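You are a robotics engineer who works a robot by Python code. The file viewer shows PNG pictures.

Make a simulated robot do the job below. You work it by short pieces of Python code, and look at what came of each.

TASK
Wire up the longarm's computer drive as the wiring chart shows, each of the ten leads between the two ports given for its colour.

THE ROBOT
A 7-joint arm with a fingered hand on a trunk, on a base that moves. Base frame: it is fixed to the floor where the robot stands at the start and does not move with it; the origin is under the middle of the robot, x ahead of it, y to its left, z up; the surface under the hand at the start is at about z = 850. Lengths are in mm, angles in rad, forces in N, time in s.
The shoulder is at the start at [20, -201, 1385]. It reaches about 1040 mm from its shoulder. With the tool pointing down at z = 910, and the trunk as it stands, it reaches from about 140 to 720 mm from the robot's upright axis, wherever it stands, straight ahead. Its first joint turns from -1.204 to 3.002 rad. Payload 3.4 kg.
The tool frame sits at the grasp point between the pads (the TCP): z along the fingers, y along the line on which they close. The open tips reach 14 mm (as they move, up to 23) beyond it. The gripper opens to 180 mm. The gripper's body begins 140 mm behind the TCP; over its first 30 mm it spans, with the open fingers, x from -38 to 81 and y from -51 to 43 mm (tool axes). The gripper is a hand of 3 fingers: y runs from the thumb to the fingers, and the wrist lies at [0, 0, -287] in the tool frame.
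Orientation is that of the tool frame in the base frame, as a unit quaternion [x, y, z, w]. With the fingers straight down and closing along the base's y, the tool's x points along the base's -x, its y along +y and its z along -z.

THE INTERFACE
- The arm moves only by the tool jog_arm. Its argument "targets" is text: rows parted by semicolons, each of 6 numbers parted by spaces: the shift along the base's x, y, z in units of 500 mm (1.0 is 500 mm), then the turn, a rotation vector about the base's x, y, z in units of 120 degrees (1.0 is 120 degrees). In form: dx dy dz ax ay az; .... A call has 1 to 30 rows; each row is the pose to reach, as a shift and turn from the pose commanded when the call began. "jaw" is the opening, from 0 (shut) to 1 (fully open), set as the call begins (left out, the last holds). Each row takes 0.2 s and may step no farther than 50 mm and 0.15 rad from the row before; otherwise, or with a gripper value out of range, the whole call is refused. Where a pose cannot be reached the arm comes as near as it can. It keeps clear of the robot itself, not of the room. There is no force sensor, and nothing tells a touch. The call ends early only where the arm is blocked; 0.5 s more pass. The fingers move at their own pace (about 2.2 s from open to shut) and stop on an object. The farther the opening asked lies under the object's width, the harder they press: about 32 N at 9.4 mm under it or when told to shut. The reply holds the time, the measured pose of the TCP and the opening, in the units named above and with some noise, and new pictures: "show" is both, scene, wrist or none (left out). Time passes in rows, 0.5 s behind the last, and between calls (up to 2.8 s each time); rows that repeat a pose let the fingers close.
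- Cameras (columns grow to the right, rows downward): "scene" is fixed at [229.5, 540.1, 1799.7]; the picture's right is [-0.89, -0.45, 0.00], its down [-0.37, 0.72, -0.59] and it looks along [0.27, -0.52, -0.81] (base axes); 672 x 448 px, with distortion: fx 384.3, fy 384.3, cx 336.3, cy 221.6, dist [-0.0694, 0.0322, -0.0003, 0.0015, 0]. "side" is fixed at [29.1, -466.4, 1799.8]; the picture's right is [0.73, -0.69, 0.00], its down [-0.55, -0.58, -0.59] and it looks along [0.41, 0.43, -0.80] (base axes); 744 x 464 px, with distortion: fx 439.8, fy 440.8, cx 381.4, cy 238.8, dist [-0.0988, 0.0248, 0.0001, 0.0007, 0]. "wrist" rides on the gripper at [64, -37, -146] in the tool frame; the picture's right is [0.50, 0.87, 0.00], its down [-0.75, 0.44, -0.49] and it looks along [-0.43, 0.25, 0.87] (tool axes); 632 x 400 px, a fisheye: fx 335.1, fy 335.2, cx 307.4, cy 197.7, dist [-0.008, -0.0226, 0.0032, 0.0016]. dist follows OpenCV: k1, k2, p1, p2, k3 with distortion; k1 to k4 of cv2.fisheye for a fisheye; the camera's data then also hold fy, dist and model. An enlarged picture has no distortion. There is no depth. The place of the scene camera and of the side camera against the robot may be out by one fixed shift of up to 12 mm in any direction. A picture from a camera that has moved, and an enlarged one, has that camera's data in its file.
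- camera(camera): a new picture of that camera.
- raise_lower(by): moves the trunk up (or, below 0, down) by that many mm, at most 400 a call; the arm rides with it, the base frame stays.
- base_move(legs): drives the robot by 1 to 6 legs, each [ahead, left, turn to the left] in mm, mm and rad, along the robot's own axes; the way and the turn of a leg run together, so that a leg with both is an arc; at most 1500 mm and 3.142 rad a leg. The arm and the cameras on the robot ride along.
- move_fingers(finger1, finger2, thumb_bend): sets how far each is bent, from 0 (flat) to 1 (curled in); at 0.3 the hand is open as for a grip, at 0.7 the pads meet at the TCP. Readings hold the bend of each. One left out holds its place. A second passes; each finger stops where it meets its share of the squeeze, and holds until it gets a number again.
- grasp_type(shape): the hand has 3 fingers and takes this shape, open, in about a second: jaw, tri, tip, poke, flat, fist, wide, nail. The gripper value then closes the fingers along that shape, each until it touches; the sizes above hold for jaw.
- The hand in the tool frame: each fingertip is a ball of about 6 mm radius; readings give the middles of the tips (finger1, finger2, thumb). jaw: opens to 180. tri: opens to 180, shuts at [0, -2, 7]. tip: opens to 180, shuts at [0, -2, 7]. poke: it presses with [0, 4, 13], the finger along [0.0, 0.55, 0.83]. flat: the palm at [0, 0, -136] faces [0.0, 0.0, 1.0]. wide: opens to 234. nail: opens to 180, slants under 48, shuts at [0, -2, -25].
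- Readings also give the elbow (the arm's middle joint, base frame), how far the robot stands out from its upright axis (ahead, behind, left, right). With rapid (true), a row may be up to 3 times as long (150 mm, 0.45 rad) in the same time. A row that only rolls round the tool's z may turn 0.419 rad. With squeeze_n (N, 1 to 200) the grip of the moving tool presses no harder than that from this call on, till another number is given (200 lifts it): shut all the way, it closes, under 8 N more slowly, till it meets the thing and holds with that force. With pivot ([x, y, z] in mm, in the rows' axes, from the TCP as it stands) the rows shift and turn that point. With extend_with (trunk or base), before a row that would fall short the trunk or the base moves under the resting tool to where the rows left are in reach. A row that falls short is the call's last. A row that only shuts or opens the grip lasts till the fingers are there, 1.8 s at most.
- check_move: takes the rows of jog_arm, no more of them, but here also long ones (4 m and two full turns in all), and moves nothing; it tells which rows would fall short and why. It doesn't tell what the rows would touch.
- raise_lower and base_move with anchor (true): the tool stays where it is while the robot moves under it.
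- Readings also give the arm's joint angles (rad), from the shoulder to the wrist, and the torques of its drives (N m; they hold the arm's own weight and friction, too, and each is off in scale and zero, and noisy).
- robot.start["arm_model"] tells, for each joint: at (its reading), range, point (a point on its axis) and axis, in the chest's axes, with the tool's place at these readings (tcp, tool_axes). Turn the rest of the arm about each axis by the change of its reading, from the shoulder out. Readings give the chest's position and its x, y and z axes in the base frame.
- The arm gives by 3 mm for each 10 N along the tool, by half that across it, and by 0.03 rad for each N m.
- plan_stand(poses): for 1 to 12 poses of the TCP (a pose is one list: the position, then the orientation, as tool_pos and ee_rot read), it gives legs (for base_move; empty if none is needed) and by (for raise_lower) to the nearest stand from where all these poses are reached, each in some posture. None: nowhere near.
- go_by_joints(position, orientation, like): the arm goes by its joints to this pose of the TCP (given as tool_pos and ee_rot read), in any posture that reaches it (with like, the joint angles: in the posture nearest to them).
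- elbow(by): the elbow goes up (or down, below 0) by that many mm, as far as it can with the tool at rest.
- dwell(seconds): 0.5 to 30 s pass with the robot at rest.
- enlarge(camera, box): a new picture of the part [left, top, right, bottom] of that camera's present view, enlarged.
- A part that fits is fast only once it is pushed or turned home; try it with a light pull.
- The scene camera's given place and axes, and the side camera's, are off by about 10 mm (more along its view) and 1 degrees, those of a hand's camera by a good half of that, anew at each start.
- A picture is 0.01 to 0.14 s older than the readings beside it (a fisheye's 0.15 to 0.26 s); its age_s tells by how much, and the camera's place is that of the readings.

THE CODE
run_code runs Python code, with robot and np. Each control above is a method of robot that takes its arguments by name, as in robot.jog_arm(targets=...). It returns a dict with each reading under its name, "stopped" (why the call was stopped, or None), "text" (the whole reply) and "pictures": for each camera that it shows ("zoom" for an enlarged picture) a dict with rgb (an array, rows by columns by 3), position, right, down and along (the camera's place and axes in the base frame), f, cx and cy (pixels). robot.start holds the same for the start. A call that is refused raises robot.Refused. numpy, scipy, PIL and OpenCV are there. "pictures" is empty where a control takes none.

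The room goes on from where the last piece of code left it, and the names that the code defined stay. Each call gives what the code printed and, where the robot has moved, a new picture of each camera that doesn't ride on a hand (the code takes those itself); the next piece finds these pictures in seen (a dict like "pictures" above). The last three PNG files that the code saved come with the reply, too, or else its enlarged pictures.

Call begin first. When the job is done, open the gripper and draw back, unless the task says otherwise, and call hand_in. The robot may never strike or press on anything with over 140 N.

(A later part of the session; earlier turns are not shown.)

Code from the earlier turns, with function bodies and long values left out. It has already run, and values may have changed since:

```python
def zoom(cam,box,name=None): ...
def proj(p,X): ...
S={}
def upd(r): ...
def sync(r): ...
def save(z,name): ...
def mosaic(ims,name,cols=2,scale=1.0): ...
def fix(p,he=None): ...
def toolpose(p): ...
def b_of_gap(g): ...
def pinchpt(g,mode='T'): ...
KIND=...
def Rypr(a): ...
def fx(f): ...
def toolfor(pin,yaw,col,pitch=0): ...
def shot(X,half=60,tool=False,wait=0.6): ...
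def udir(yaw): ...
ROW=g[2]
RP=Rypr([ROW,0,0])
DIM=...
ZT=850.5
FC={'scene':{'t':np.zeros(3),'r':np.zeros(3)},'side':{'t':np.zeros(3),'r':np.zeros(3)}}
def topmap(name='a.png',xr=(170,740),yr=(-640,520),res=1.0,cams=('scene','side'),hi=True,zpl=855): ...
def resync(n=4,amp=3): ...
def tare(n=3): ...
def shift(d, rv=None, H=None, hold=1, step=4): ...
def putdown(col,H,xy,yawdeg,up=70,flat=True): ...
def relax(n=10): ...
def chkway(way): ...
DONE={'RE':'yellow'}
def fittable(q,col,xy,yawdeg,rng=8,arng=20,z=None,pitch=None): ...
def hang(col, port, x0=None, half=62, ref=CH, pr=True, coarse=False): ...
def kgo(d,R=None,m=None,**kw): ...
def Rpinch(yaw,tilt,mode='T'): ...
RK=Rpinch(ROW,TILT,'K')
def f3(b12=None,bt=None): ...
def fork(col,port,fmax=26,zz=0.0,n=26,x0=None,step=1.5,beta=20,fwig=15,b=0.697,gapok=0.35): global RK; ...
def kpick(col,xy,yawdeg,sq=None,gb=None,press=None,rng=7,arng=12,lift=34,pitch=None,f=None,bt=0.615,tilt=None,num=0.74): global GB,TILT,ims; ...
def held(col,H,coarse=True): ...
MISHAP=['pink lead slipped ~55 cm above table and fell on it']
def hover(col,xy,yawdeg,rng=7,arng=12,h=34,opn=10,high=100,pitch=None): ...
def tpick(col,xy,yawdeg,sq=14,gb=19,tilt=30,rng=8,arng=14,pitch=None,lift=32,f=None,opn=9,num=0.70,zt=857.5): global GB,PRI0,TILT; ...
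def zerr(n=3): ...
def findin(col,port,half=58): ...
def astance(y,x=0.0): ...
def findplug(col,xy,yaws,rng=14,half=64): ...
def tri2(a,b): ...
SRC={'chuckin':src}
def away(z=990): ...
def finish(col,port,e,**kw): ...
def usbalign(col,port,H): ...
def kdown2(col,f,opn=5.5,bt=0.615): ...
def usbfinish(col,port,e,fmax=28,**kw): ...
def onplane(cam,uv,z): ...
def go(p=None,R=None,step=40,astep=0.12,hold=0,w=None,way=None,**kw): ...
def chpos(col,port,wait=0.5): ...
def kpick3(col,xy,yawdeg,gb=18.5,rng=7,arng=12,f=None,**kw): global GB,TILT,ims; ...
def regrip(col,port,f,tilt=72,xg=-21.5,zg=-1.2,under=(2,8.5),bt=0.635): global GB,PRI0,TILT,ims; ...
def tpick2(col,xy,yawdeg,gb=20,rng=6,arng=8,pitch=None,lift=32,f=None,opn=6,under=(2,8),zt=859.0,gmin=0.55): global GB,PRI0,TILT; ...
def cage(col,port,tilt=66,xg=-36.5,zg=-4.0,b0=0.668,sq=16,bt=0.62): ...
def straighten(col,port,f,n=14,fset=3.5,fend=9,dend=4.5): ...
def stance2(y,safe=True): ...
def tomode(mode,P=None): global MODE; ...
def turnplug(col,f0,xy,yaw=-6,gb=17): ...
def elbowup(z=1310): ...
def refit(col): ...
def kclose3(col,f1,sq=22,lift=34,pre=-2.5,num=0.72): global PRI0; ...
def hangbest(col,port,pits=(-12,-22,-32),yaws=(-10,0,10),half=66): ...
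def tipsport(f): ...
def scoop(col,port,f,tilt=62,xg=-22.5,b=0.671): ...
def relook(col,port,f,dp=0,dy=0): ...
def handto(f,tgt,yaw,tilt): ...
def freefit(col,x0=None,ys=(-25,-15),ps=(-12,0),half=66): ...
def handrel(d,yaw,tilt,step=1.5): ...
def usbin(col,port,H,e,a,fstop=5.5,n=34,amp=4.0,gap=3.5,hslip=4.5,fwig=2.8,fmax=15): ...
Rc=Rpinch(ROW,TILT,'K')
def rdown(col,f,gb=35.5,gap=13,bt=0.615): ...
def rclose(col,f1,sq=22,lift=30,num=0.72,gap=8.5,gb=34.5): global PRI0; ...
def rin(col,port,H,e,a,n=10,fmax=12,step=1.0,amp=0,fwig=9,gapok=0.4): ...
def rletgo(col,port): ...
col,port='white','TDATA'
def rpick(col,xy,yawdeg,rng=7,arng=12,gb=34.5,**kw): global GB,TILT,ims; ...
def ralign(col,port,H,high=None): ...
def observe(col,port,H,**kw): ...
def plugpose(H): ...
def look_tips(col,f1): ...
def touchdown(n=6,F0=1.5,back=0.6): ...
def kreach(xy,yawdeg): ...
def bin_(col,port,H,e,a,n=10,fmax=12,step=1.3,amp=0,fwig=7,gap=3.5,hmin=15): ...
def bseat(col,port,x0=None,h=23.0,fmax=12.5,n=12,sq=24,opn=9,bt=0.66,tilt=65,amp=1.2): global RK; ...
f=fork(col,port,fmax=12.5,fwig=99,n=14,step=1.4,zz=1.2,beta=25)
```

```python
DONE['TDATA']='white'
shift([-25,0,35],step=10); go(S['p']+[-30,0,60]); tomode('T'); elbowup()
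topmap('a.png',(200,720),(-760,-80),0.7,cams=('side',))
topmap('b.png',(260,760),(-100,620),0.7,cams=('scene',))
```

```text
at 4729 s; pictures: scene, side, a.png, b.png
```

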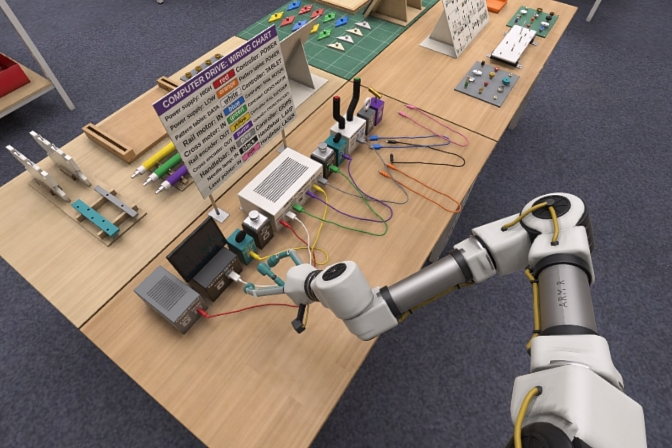

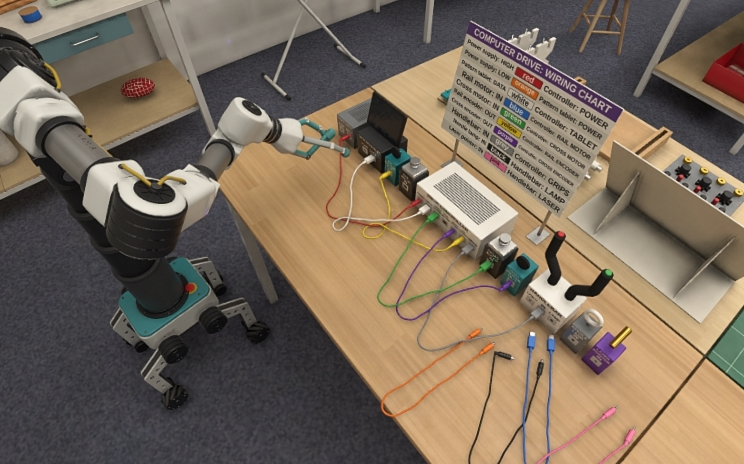

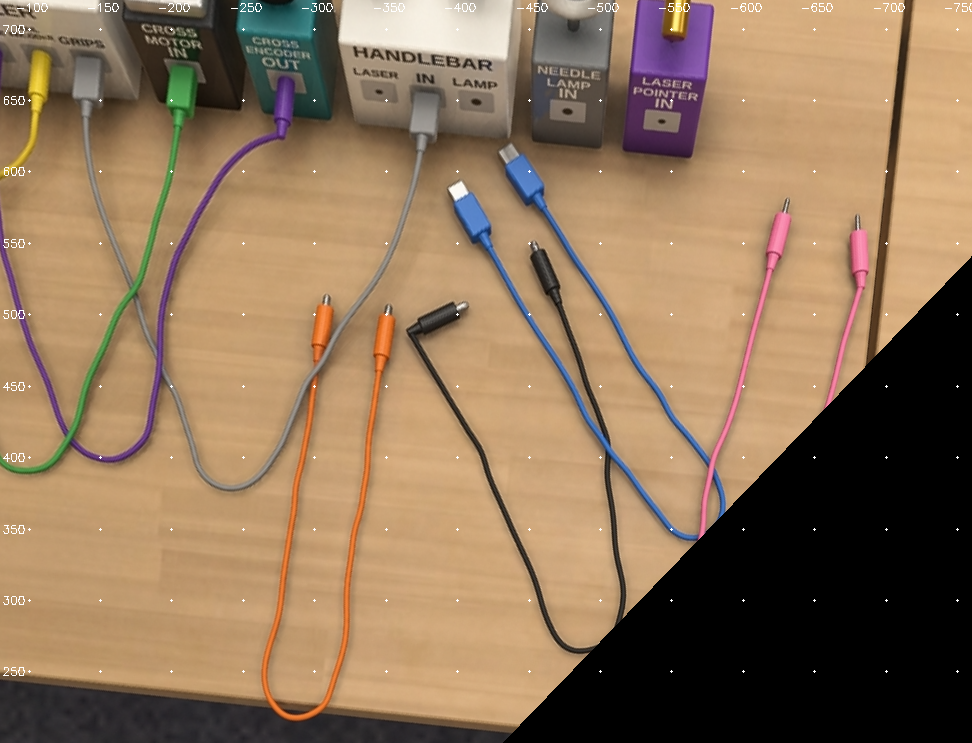

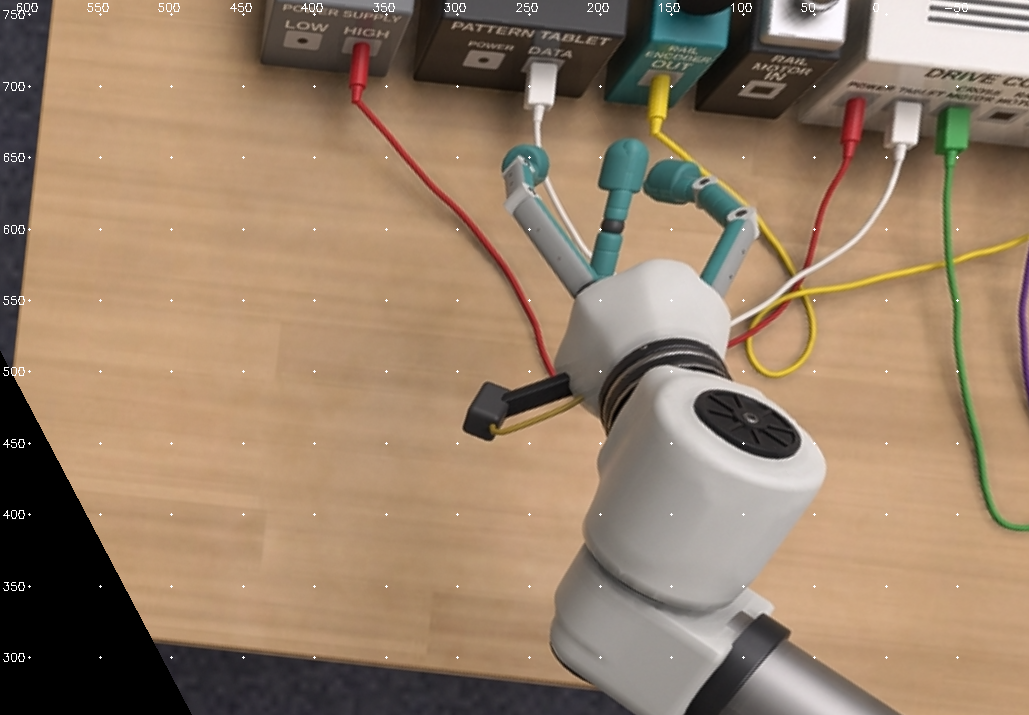

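```python
print(np.degrees(Rc.as_euler('ZYX')), Rc.apply([0,0,1]), Rc.apply([0,1,0]))
print(SRC['_go'])
stance2(140)
```

```text
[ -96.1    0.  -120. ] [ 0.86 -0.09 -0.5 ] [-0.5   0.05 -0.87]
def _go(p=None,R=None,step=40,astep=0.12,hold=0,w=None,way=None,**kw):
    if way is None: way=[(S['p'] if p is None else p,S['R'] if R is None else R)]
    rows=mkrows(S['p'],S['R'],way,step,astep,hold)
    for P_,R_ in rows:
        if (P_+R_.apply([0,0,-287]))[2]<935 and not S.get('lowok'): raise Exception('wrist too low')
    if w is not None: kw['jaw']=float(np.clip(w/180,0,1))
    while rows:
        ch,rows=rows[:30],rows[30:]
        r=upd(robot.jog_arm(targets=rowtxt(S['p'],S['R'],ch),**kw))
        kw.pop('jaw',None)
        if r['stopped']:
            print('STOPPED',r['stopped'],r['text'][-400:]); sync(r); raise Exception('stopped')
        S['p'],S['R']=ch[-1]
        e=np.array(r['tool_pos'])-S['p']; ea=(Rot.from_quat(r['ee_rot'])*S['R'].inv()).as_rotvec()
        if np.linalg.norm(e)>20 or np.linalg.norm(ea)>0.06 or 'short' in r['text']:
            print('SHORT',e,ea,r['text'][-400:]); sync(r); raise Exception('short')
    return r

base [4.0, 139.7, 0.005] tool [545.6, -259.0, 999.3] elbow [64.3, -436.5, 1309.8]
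at 4740 s; pictures: scene, side
```

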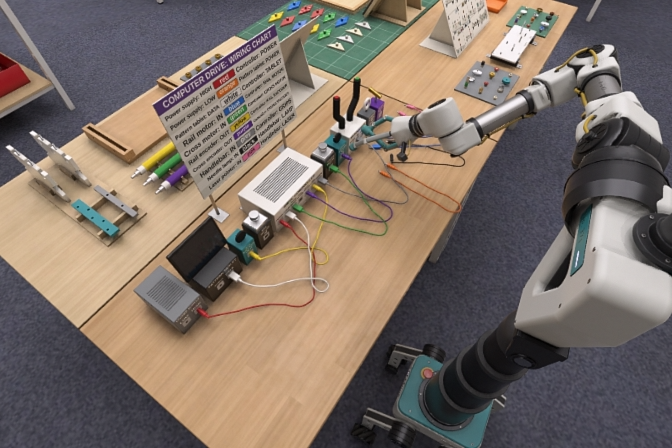

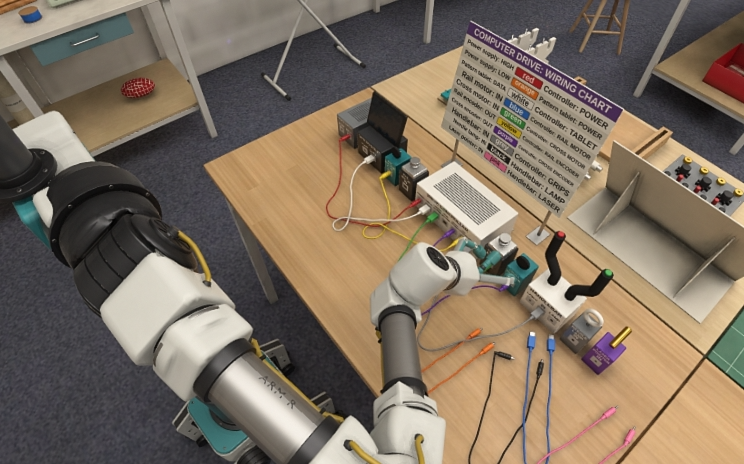

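```python
col='orange'
H=tpick(col,(496,-351),-8,zt=859.0,gb=18,opn=7,sq=16)
```

```text
hover [ 495.3  -351.81  856.45] ypr [-9.12 -0.01 -0.  ] good 0.94 rms 0.37 sync [ 0.13 -0.36 -0.47] elbow [43.6, -443.2, 1336.1]
zerr [ 0.7  0.4 -0.2]
down [ 494.7  -351.2   856.46] ypr [-9.08  0.13 -0.02] good 0.96 rms 0.51 [[-15.0, 18.2, 3.8], [-14.9, -17.7, 3.1]] [-1.  -0.1  0.7]
closed [[8.4, 4.7, 9.0], [-9.7, 4.8, 9.6]] [-1.2  0.3 -2.2]
held [16.46  0.61 -3.91] ypr [ 1.73  0.3  -0.  ] good 0.58 rms 0.38 [ 0.1 -3.8] [[8.4, 4.7, 9.0], [-9.7, 4.8, 9.6]] [0.68, 0.68]
at 4759 s; pictures: scene, side, a.png
```

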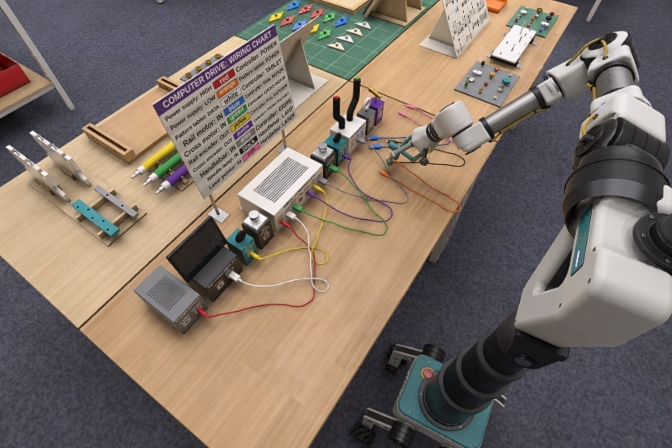

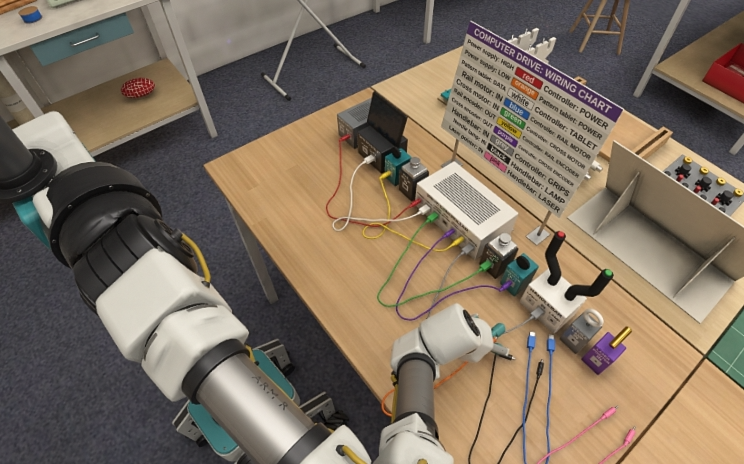

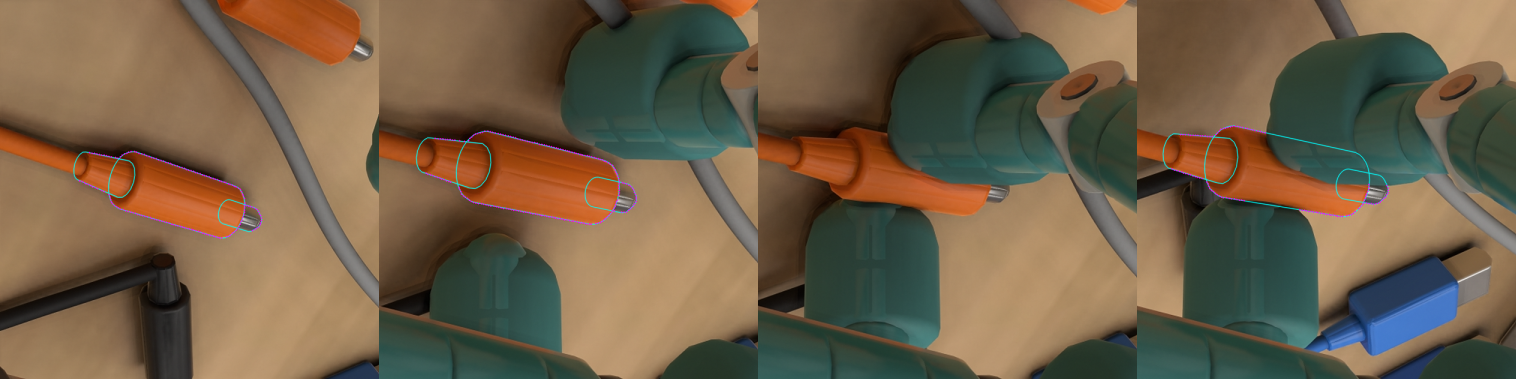

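```python
RT=lambda t,yaw=None:Rpinch(ROW if yaw is None else np.radians(yaw),np.radians(t),'T')
way=[(np.array([455,-348,1000.]),RT(35)),(np.array([410,-340,1130.]),RT(42)),(np.array([360,-325,1260.]),RT(50)),(np.array([320,-315,1350.]),RT(55)),(np.array([320,-312,1420.]),RT(60)),(np.array([370,-310,1500.]),RT(60))]
print(chkway(way))
go(way=way[:2],step=16,astep=0.05,hold=1); H=held(col,H); print(H['at']); save(H['im'],'b.png')
```

```text
would fall short: row 3, 4, 5, 6 (row 3: joint 2, 4 at its end (1 is at the shoulder); short by 21.0 mm and 0.017 rad; another posture of the arm reaches the last pose; with extend_with the robot looks for a place from which the rows are in reach)
held [16.37  0.66 -3.31] ypr [ 1.45 -1.2  -0.  ] good 0.57 rms 0.45 [[8.4, 4.7, 9.0], [-9.7, 4.8, 9.6]]
(np.float64(0.2418831002080285), np.float64(-3.6493163466344116))
at 4763 s; pictures: scene, side, b.png
```

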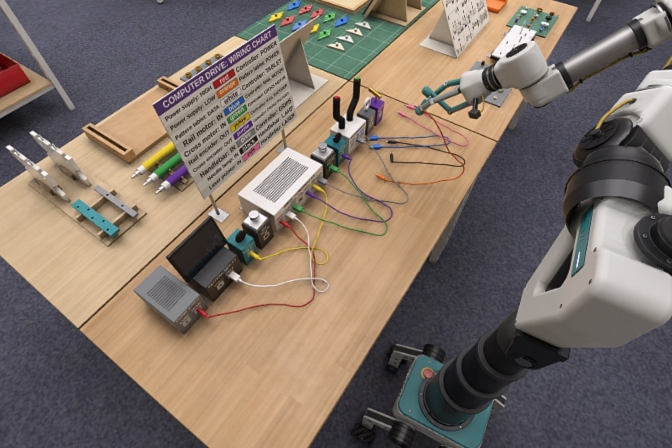

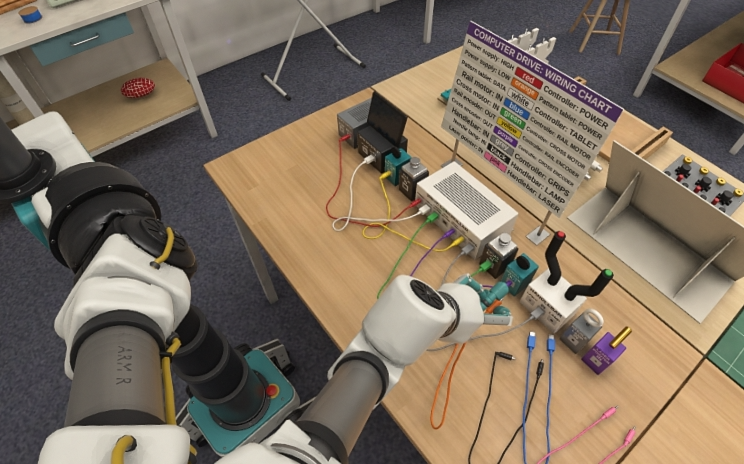

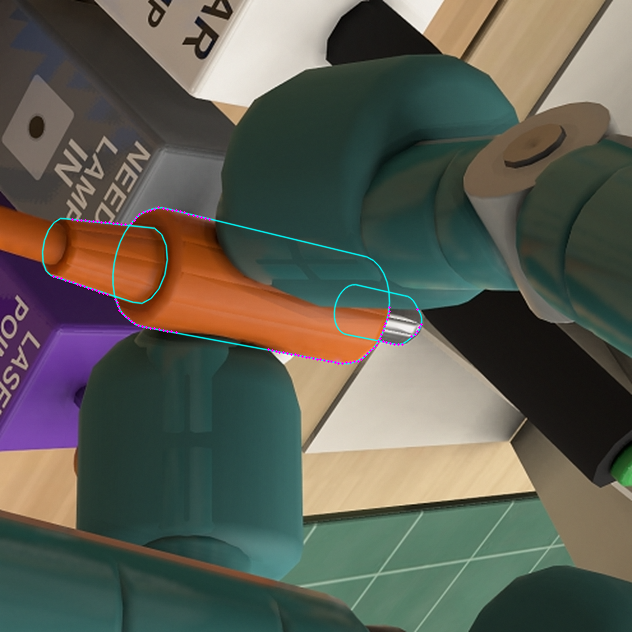

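```python
astance(340)
way=[(np.array([365,-325,1260.]),RT(50)),(np.array([325,-315,1350.]),RT(55)),(np.array([325,-312,1420.]),RT(60)),(np.array([370,-310,1500.]),RT(60))]
print(chkway(way))
```

```text
base [-1.2, 339.1, -0.004] tool [411.6, -339.3, 1130.2] elbow [-56.3, -191.6, 1558.8] [-2.18  0.51  0.  ]
every row is in reach
at 4775 s; pictures: scene, side
```

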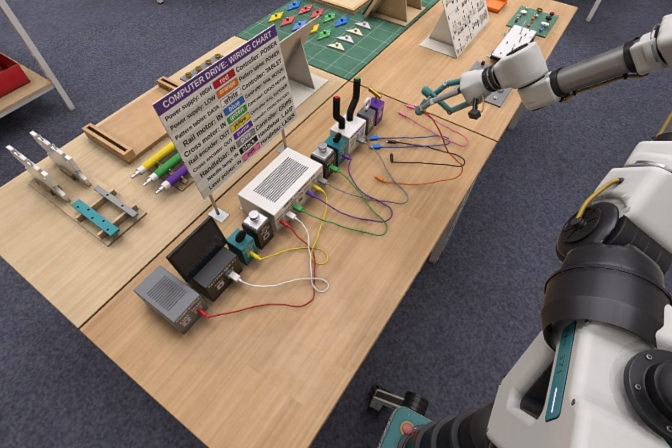

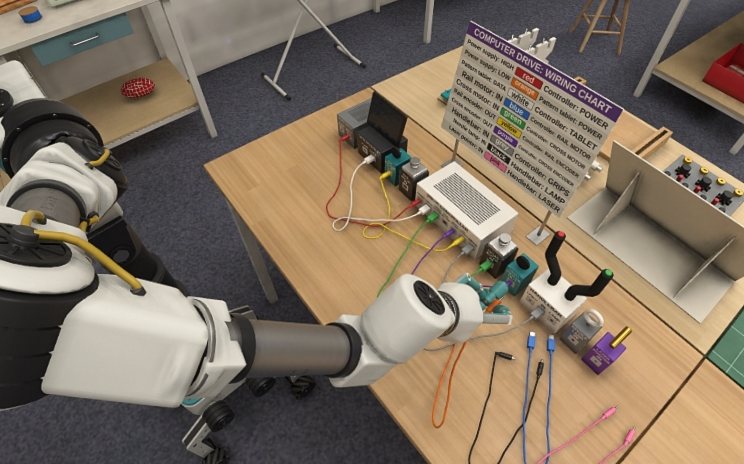

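```python
r=upd(robot.elbow(by=-170)); upd(robot.dwell(seconds=0.6)); sync(S['last']); resync(); print(S['last']['elbow'])
t=chkway(way); print(t)
assert t.startswith('every')
go(way=way[:2],step=14,astep=0.05,hold=2); H=held(col,H); print(H['at'],S['last']['elbow'])
def zoomat(cam,P,half):
    p=robot.camera(camera=cam)['pictures'][cam]; q=fix(p,FC[cam]); c=proj(q,[np.array(P,float)])[0]; Hh,W=p['rgb'].shape[:2]; d=np.linalg.norm(np.array(P)-q['position']); r=half*q['f']/d
    return zoom(cam,[max(0,c[0]-r*1.4),max(0,c[1]-r),min(W,c[0]+r*1.4),min(Hh,c[1]+r)])['rgb']
save(zoomat('scene',[430,-310,900],150),'a.png')
```

```text
[-124.6, -218.8, 1388.0]
every row is in reach
held [26.49 -3.21 -3.03] ypr [-7.59  0.12 -0.  ] good 0.07 rms 0.32 [[4.1, 4.5, 7.1], [-3.9, 4.8, 6.6]]
(np.float64(0.3201321090072802), np.float64(-2.9742129617432242)) [-222.2, -165.1, 1394.8]
at 4786 s; pictures: scene, side, a.png
```

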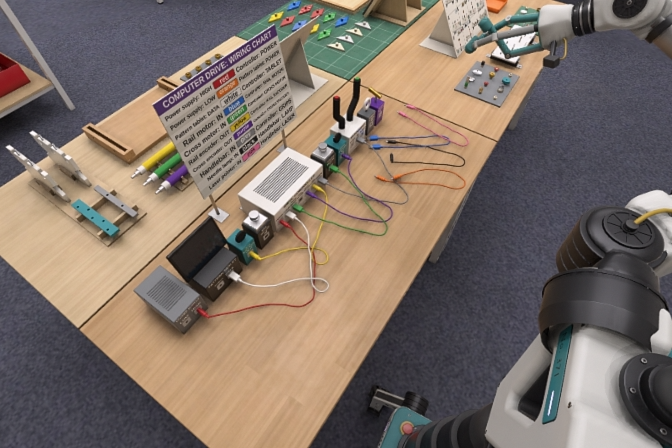

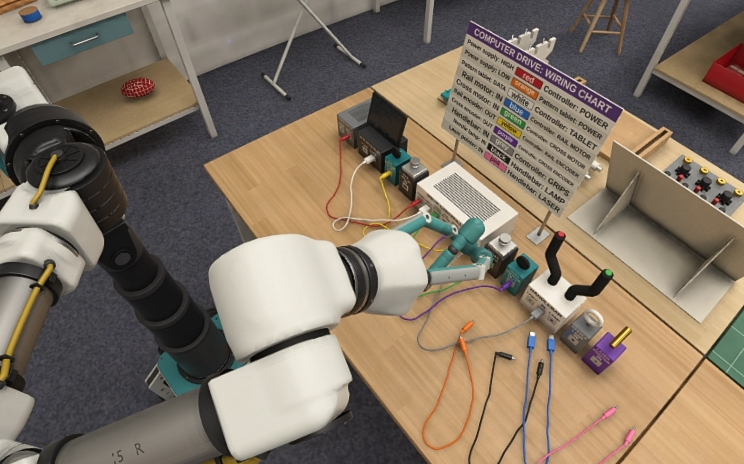

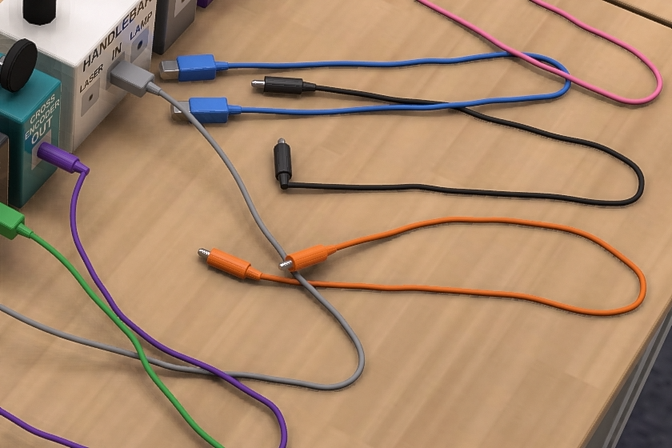

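```python
MISHAP.append('orange plug slipped out of the pinch while being lifted and fell 30-50 cm back on the table')
f3(0.55); go(way=[(np.array([420,-260,1200.]),RT(50)),(np.array([520,-150,1050.]),RT(45))],step=30); elbowup(); print(S['last']['elbow'])
topmap('a.png',(200,560),(-460,-160),0.4,cams=('side',))
```

```text
[105.6, -193.5, 1537.7]
at 4792 s; pictures: scene, side, a.png
```

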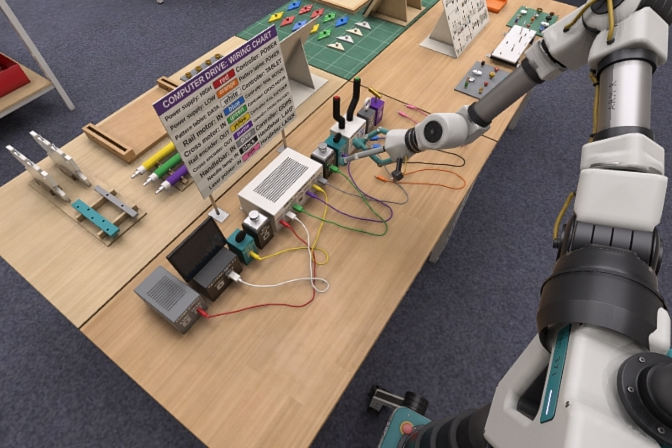

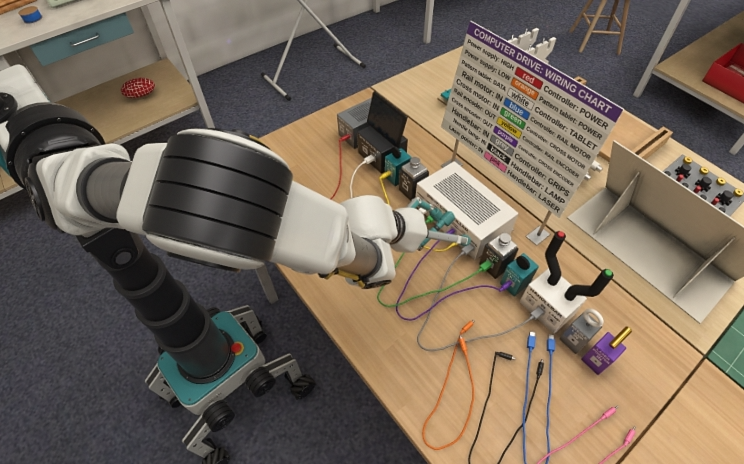

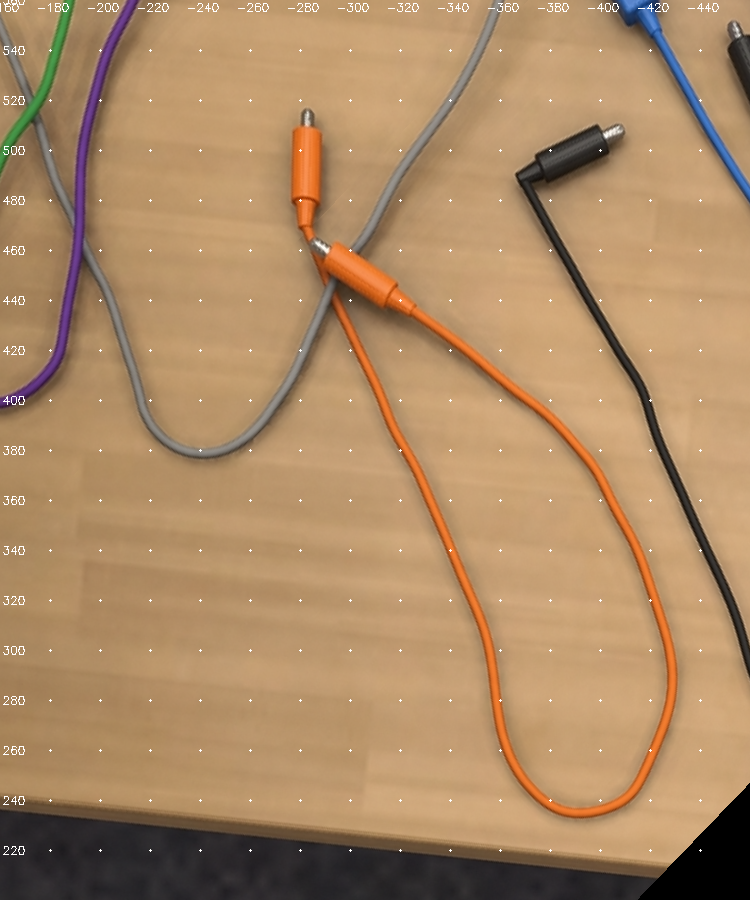

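```python
r=upd(robot.elbow(by=-200)); upd(robot.dwell(seconds=0.6)); sync(S['last']); resync()
stance2(170)
GB=19; TILT=np.radians(30); S['gw']=None
def hover2(col,xy,yawdeg,zs,pitch,rng=7,arng=12):
    f=hover(col,xy,yawdeg,rng=3,arng=4,h=38)
    yaw=np.radians(yawdeg); p,z=shot(np.array([xy[0],xy[1],ZT+8])-10*udir(yaw),64); q=fix(z)
    f=max([fittable(q,col,xy,yawdeg,rng=rng,arng=arng,z=zz,pitch=pitch) for zz in zs],key=lambda f:f['good']); f['full']=p; f['pitch']=pitch; print(fx(f)); return f
f=hover2(col,(457,-293),51,(861,864,867),[-20,-10]); save(f['im'],'b.png')
```

```text
base [4.6, 174.2, 0.002] tool [531.1, -305.0, 1052.1] elbow [16.7, -408.9, 1395.9]
hover [ 458.73 -294.45  856.45] ypr [53.63 -0.    0.  ] good 0.42 rms 0.37 sync [0.66 0.33 0.66] elbow [187.6, -355.2, 1477.7]
[ 450.93 -295.57  866.99] ypr [57.56 -7.28 -0.  ] good 0.91 rms 0.38
at 4816 s; pictures: scene, side, b.png
```

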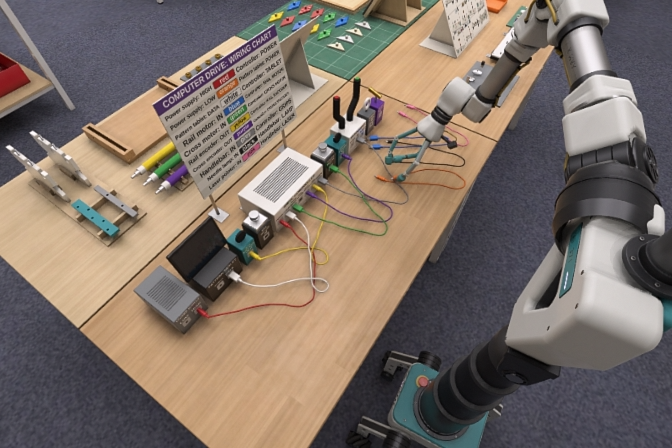

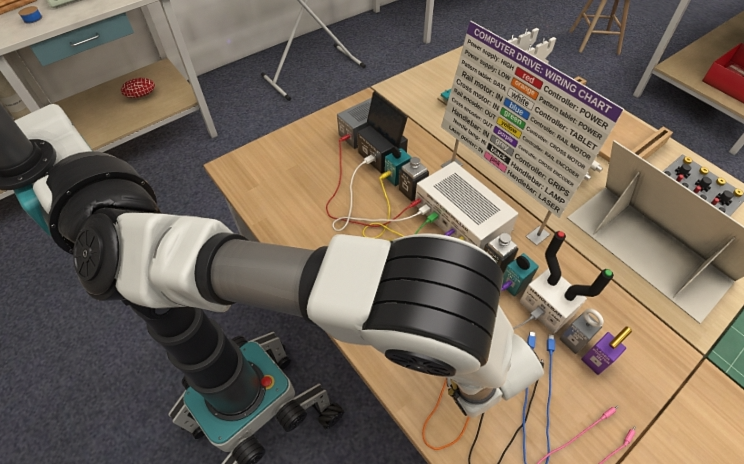

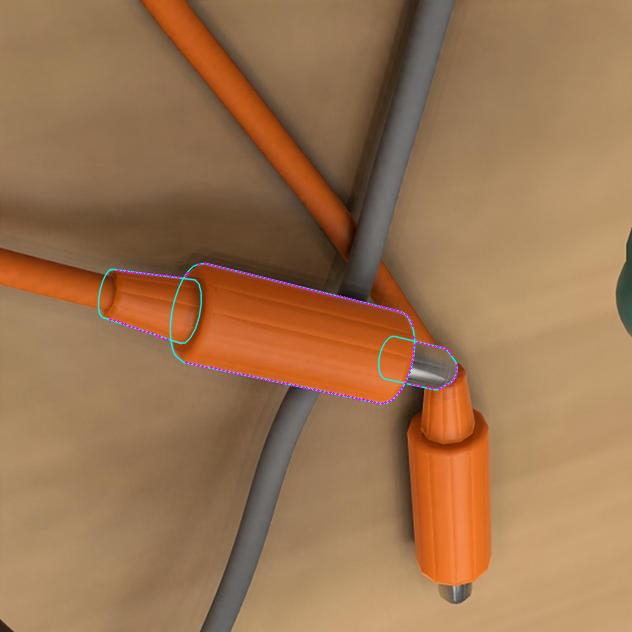

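```python
H=tpick(col,f['o'][:2],np.degrees(f['x'][3]),f=f,zt=864.5,gb=24,opn=6,sq=14,lift=18)
putdown(col,H,(440,-345),12,up=45); f=findplug(col,(440,-345),(0,24,48),rng=12); print('laid',fx(f)); save(f['im'],'b.png')
```

```text
zerr [ 0.4 -0.4 -0.1]
down [ 450.89 -295.91  866.99] ypr [54.26 -0.06 -0.01] good 0.63 rms 0.45 [[-23.4, 15.7, 0.5], [-22.0, -15.5, 0.1]] [-1.5 -1.6  2.5]
closed [[9.2, 4.9, 9.0], [-8.0, 6.1, 9.0]] [-0.6 -0.6  1.2]
held [24.01  0.6  -0.12] ypr [  0.26 -10.98   0.  ] good 0.50 rms 0.51 [ 0.5 -4.8] [[9.2, 4.9, 9.0], [-8.0, 6.1, 9.0]] [0.68, 0.68]
laid [ 441.48 -338.07  856.45] ypr [38.7   0.03  0.02] good 0.69 rms 0.45
at 4834 s; pictures: scene, side, a.png, b.png
```

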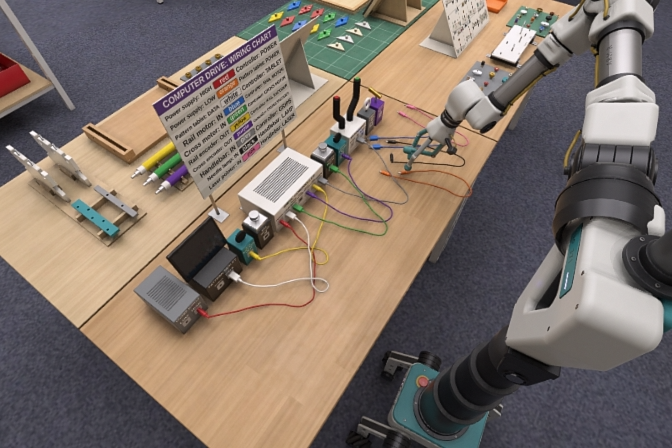

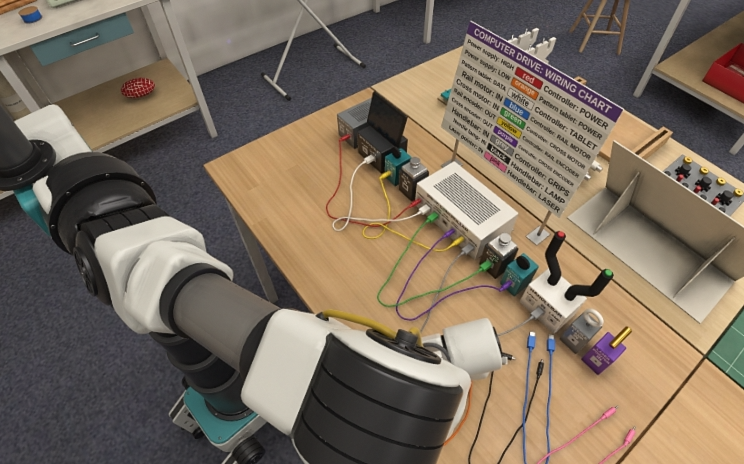

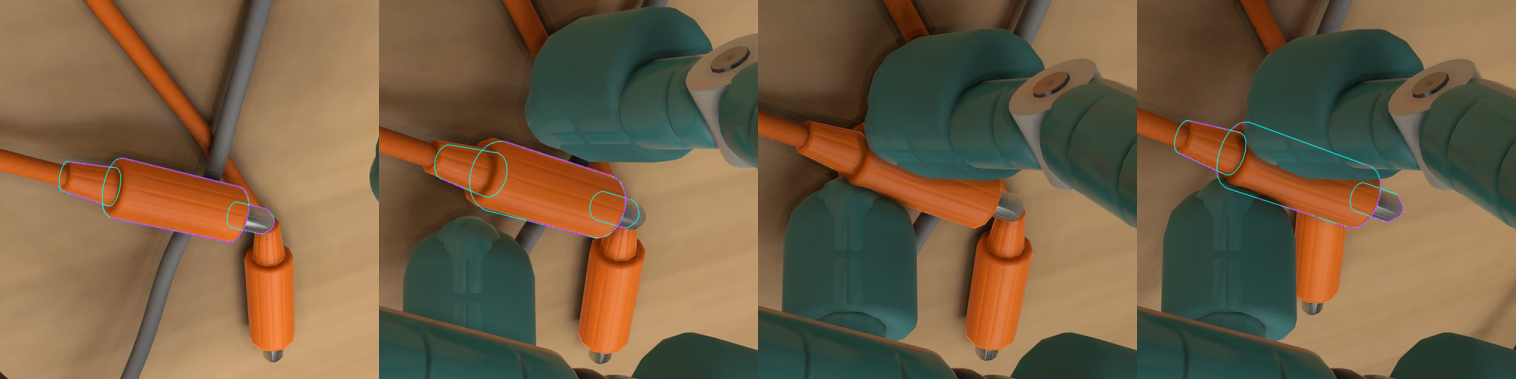

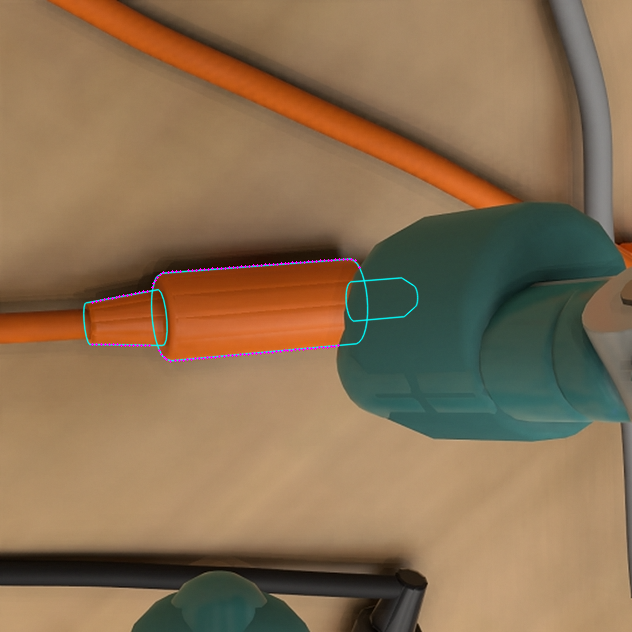

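```python
forange=f
go(S['p']+[20,0,60]); print(S['last']['elbow'],S['last']['joint angles'])
if S['last']['elbow'][2]>1380: upd(robot.elbow(by=float(1300-S['last']['elbow'][2]))); upd(robot.dwell(seconds=0.6)); sync(S['last']); resync()
tomode('K'); TILT=np.radians(60); GB=17; S['gw']=None
def kreach(xy,yawdeg):
    yaw=np.radians(yawdeg); o=np.array([xy[0],xy[1],ZT+6]); P,R=toolfor(o-GB*udir(yaw)+[0,0,80],yaw,col)
    return chkway([(P,R),(P-[0,0,80],R),(P-[0,0,40],R)])
print(S['last']['elbow'],S['last']['joint angles'],kreach((441,-338),39))
```

```text
[141.8, -338.8, 1557.2] [-0.421, 2.243, -0.607, 2.119, 1.133, -0.049, 0.785]
[35.6, -412.5, 1370.4] [0.499, 1.648, -1.15, 2.03, 0.293, -0.485, -1.738] every row is in reach
at 4853 s; pictures: scene, side
```

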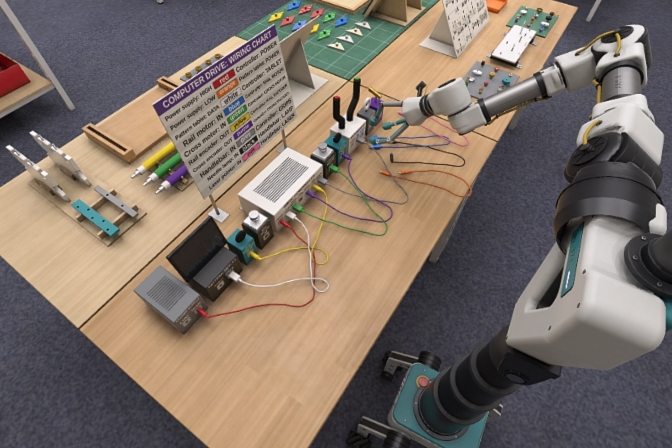

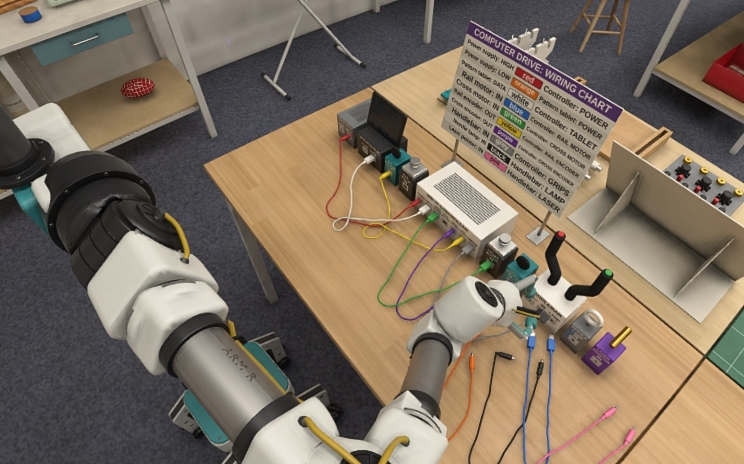

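```python
H=kpick(col,forange['o'][:2],38.7,gb=16,rng=5,arng=8)
print(np.round(np.array([H['R'].inv().apply(t_-H['o']) for t_ in S['last']['fingertips']]),1))
```

```text
hover [ 439.55 -336.95  856.45] ypr [38.81 -0.    0.01] good 0.94 rms 0.47 sync [ 0.15 -0.58  0.09] elbow [12.0, -411.7, 1355.4]
down [ 440.24 -338.33  856.44] ypr [38.99 -0.02 -0.01] good 0.77 rms 0.49 [[-16.3, -12.3, 1.7], [-16.6, 16.3, 0.8]]  -0.0 -0.9 -3.1 -3.8 -5.3 -6.8 -9.2
closed [[10.3, 3.3, 4.6], [-11.0, 3.9, 5.2]] [-0.8  0.2 -0.6]
held [17.5   0.59  2.52] ypr [ 1.73 -1.31  0.  ] good 0.80 rms 0.44 [0.1 2.1] balls [0.7 0.7 3. ] [[9.7, 4.4, 5.8], [-11.0, 3.9, 5.2]] [0.68, 0.68]
[[-17.   -9.8   0.5]
 [-16.5  10.9   1.3]
 [  4.7  -0.9  21.7]]
at 4878 s; pictures: scene, side, a.png
```

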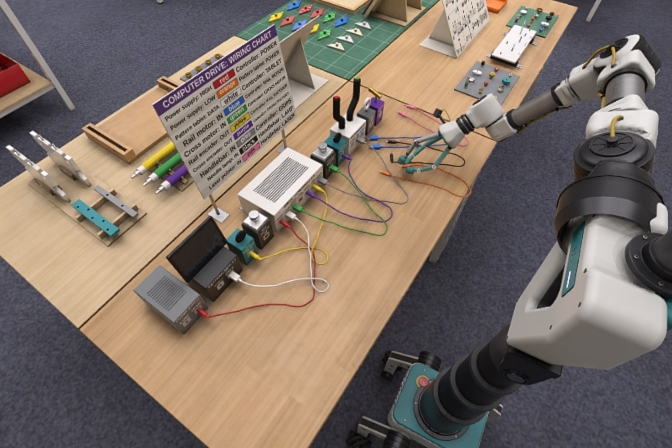

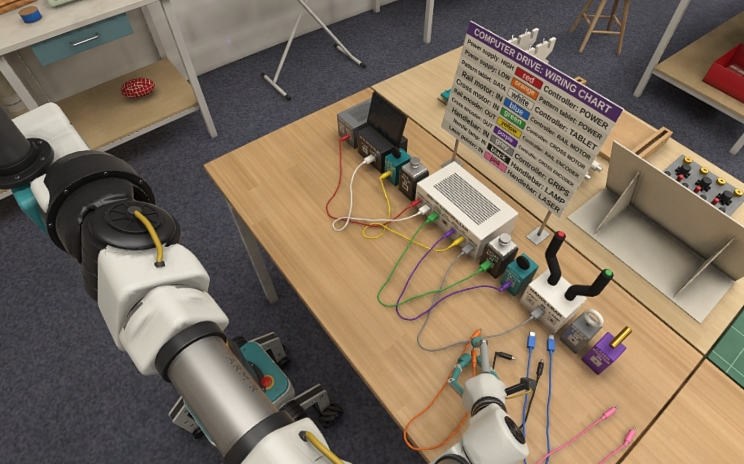

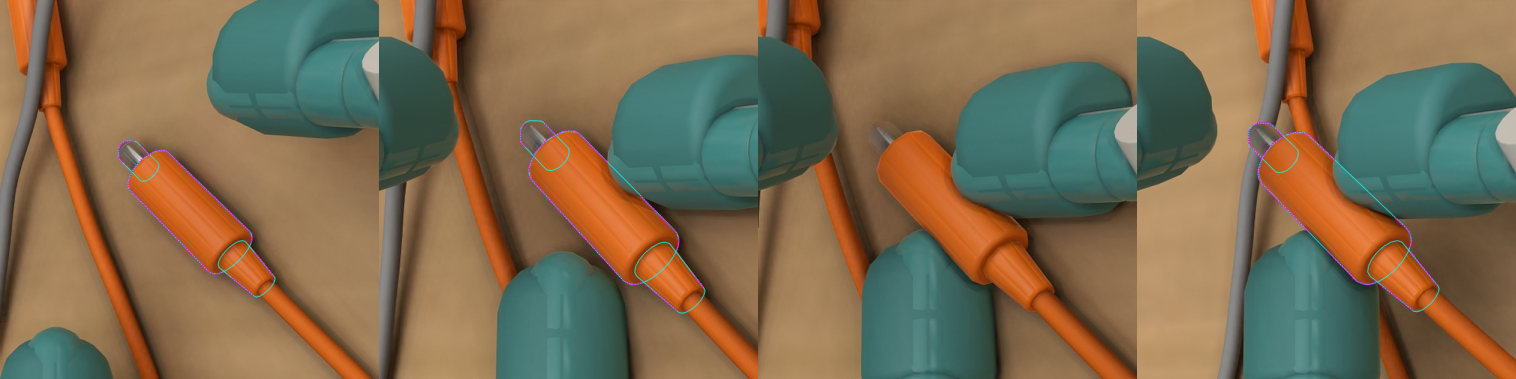

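```python
RKk=lambda t,yaw=None:Rpinch(ROW if yaw is None else np.radians(yaw),np.radians(t),'K')
def rel(H): return np.round(np.array([H['R'].inv().apply(t_-H['o']) for t_ in S['last']['fingertips'][:2]]),1).tolist()
go(np.array([440,-340,925.]),RKk(55),step=10,astep=0.05,hold=1); H=held(col,H); print(rel(H))
astance(330); H=held(col,H); print(rel(H))
way=[(np.array([425,-338,1050.]),RKk(58)),(np.array([400,-330,1170.]),RKk(62)),(np.array([370,-322,1280.]),RKk(66)),(np.array([350,-312,1380.]),RKk(70)),(np.array([365,-305,1440.]),RKk(72)),(np.array([400,-300,1510.]),RKk(72))]
print(chkway(way),S['last']['elbow']); save(H['im'],'b.png')
```

```text
SHORT [ -6.2  -6.6 -12.8] [-0.02  0.07  0.41] can: row 9 (row 9: joint 3, 7 at its end (1 is at the shoulder); short by 2.0 mm and 0.052 rad)
joints allow a turn about the tool's z of: [6.283, 0.0]
trunk travel left (down, up): [-471.0, 72.0]
robot x, y, heading: [4.1, 177.2, -0.005]
stands out: [462.0, 285.0, 267.0, 652.0]
chest position: [5.1, 166.4, 1357.8]
chest axes: [[1.0, -0.0026, -0.004], [0.0027, 1.0, 0.0064], [0.0039, -0.0064, 1.0]]
Traceback (most recent call last):
  File "code337", line 3, in <module>
    go(np.array([440,-340,925.]),RKk(55),step=10,astep=0.05,hold=1); H=held(col,H); print(rel(H))
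    ~~^^^^^^^^^^^^^^^^^^^^^^^^^^^^^^^^^^^^^^^^^^^^^^^^^^^^^^^^^^^^^
  File "code229", line 9, in go
    return _go(p,R,step,astep,hold,w,way,**kw)
Exception: short
at 4881 s; pictures: scene, side
```

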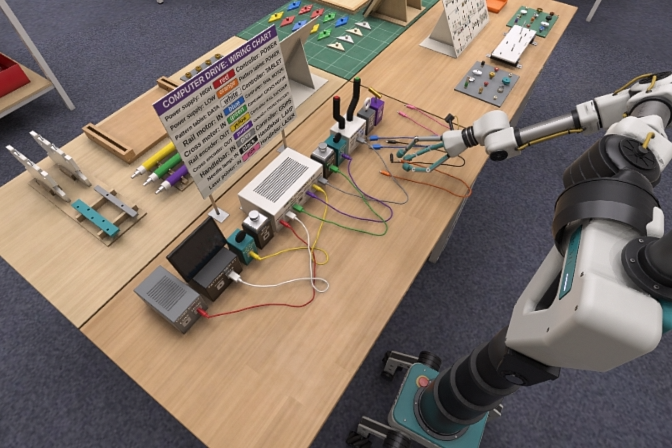

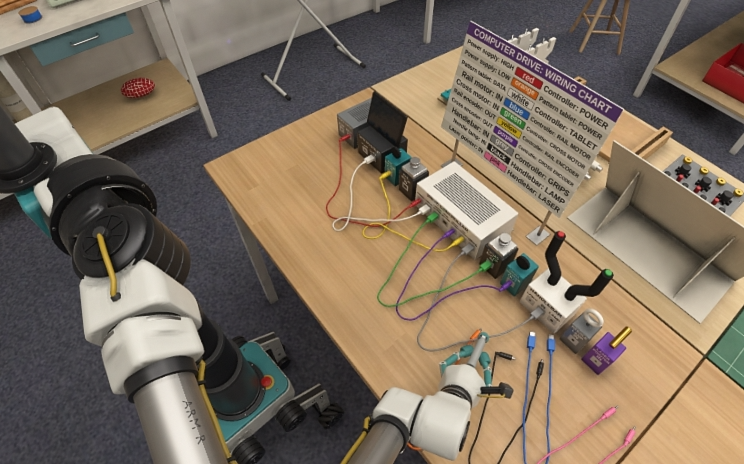

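```python
print(S['last']['joint angles'],S['last']['elbow'],S['p'],np.degrees((S['R']*RKk(55).inv()).as_rotvec()))
print([ (j['range']) for j in robot.start['arm_model']['joints']] if 'joints' in robot.start['arm_model'] else robot.start['arm_model'])
H=held(col,H); print(rel(H))
for yw in (40,25,10):
    way=[(np.array([425,-338,1050.]),RKk(58,yw)),(np.array([400,-330,1170.]),RKk(62,yw)),(np.array([370,-322,1280.]),RKk(66,yw)),(np.array([350,-312,1380.]),RKk(70,yw)),(np.array([365,-305,1440.]),RKk(72,yw)),(np.array([400,-300,1510.]),RKk(72,yw))]
    print(yw,chkway(way))
```

```text
[1.772, 1.911, -2.524, 2.018, 0.941, -0.044, -2.988] [-78.0, -394.2, 1309.8] [ 433.8 -346.6  912.2] [-0.92  3.78 23.22]
{'at': [1.22627, 1.54182, -0.88191, 2.17049, 1.75563, -1.8607, -0.91996], 'range': [[-1.15192, 2.96706], [-0.40143, 2.56563], [-2.56563, 2.56563], [0.03491, 2.51327], [-2.86234, 2.86234], [-2.00713, 2.00713], [-3.00197, 3.00197]], 'point': [[18.0, -117.7, 1.3], [18.0, -192.6, 1.8], [21.1, -308.0, 1.3], [58.6, -576.5, 11.2], [162.9, -536.1, 49.3], [387.0, -447.8, 118.1], [387.2, -448.4, 63.1]], 'axis': [[0.0, -1.0, 0.006], [-0.3365, -0.0057, -0.9417], [0.0272, -0.9996, -0.0037], [-0.3386, -0.0127, 0.9409], [0.7611, 0.5843, 0.2818], [0.6061, -0.7953, 0.012], [0.0039, -0.0122, -0.9999]], 'slides': [False, False, False, False, False, False, False], 'tcp': [388.1, -451.3, -169.1], 'tool_axes': [[-1.0, -0.0003, -0.0039], [-0.0003, 0.9999, -0.0122], [0.0039, -0.0122, -0.9999]]}
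held [17.67  0.85  2.76] ypr [ 2.56 -3.12 -0.  ] good 0.71 rms 0.44 [[9.7, 4.4, 5.8], [-11.0, 3.9, 5.2]]
[[-17.3, -9.8, 0.8], [-16.5, 10.9, 1.6]]
40 every row is in reach
25 every row is in reach
10 every row is in reach
at 4881 s; pictures: scene, side, 10575_zoom.png
```

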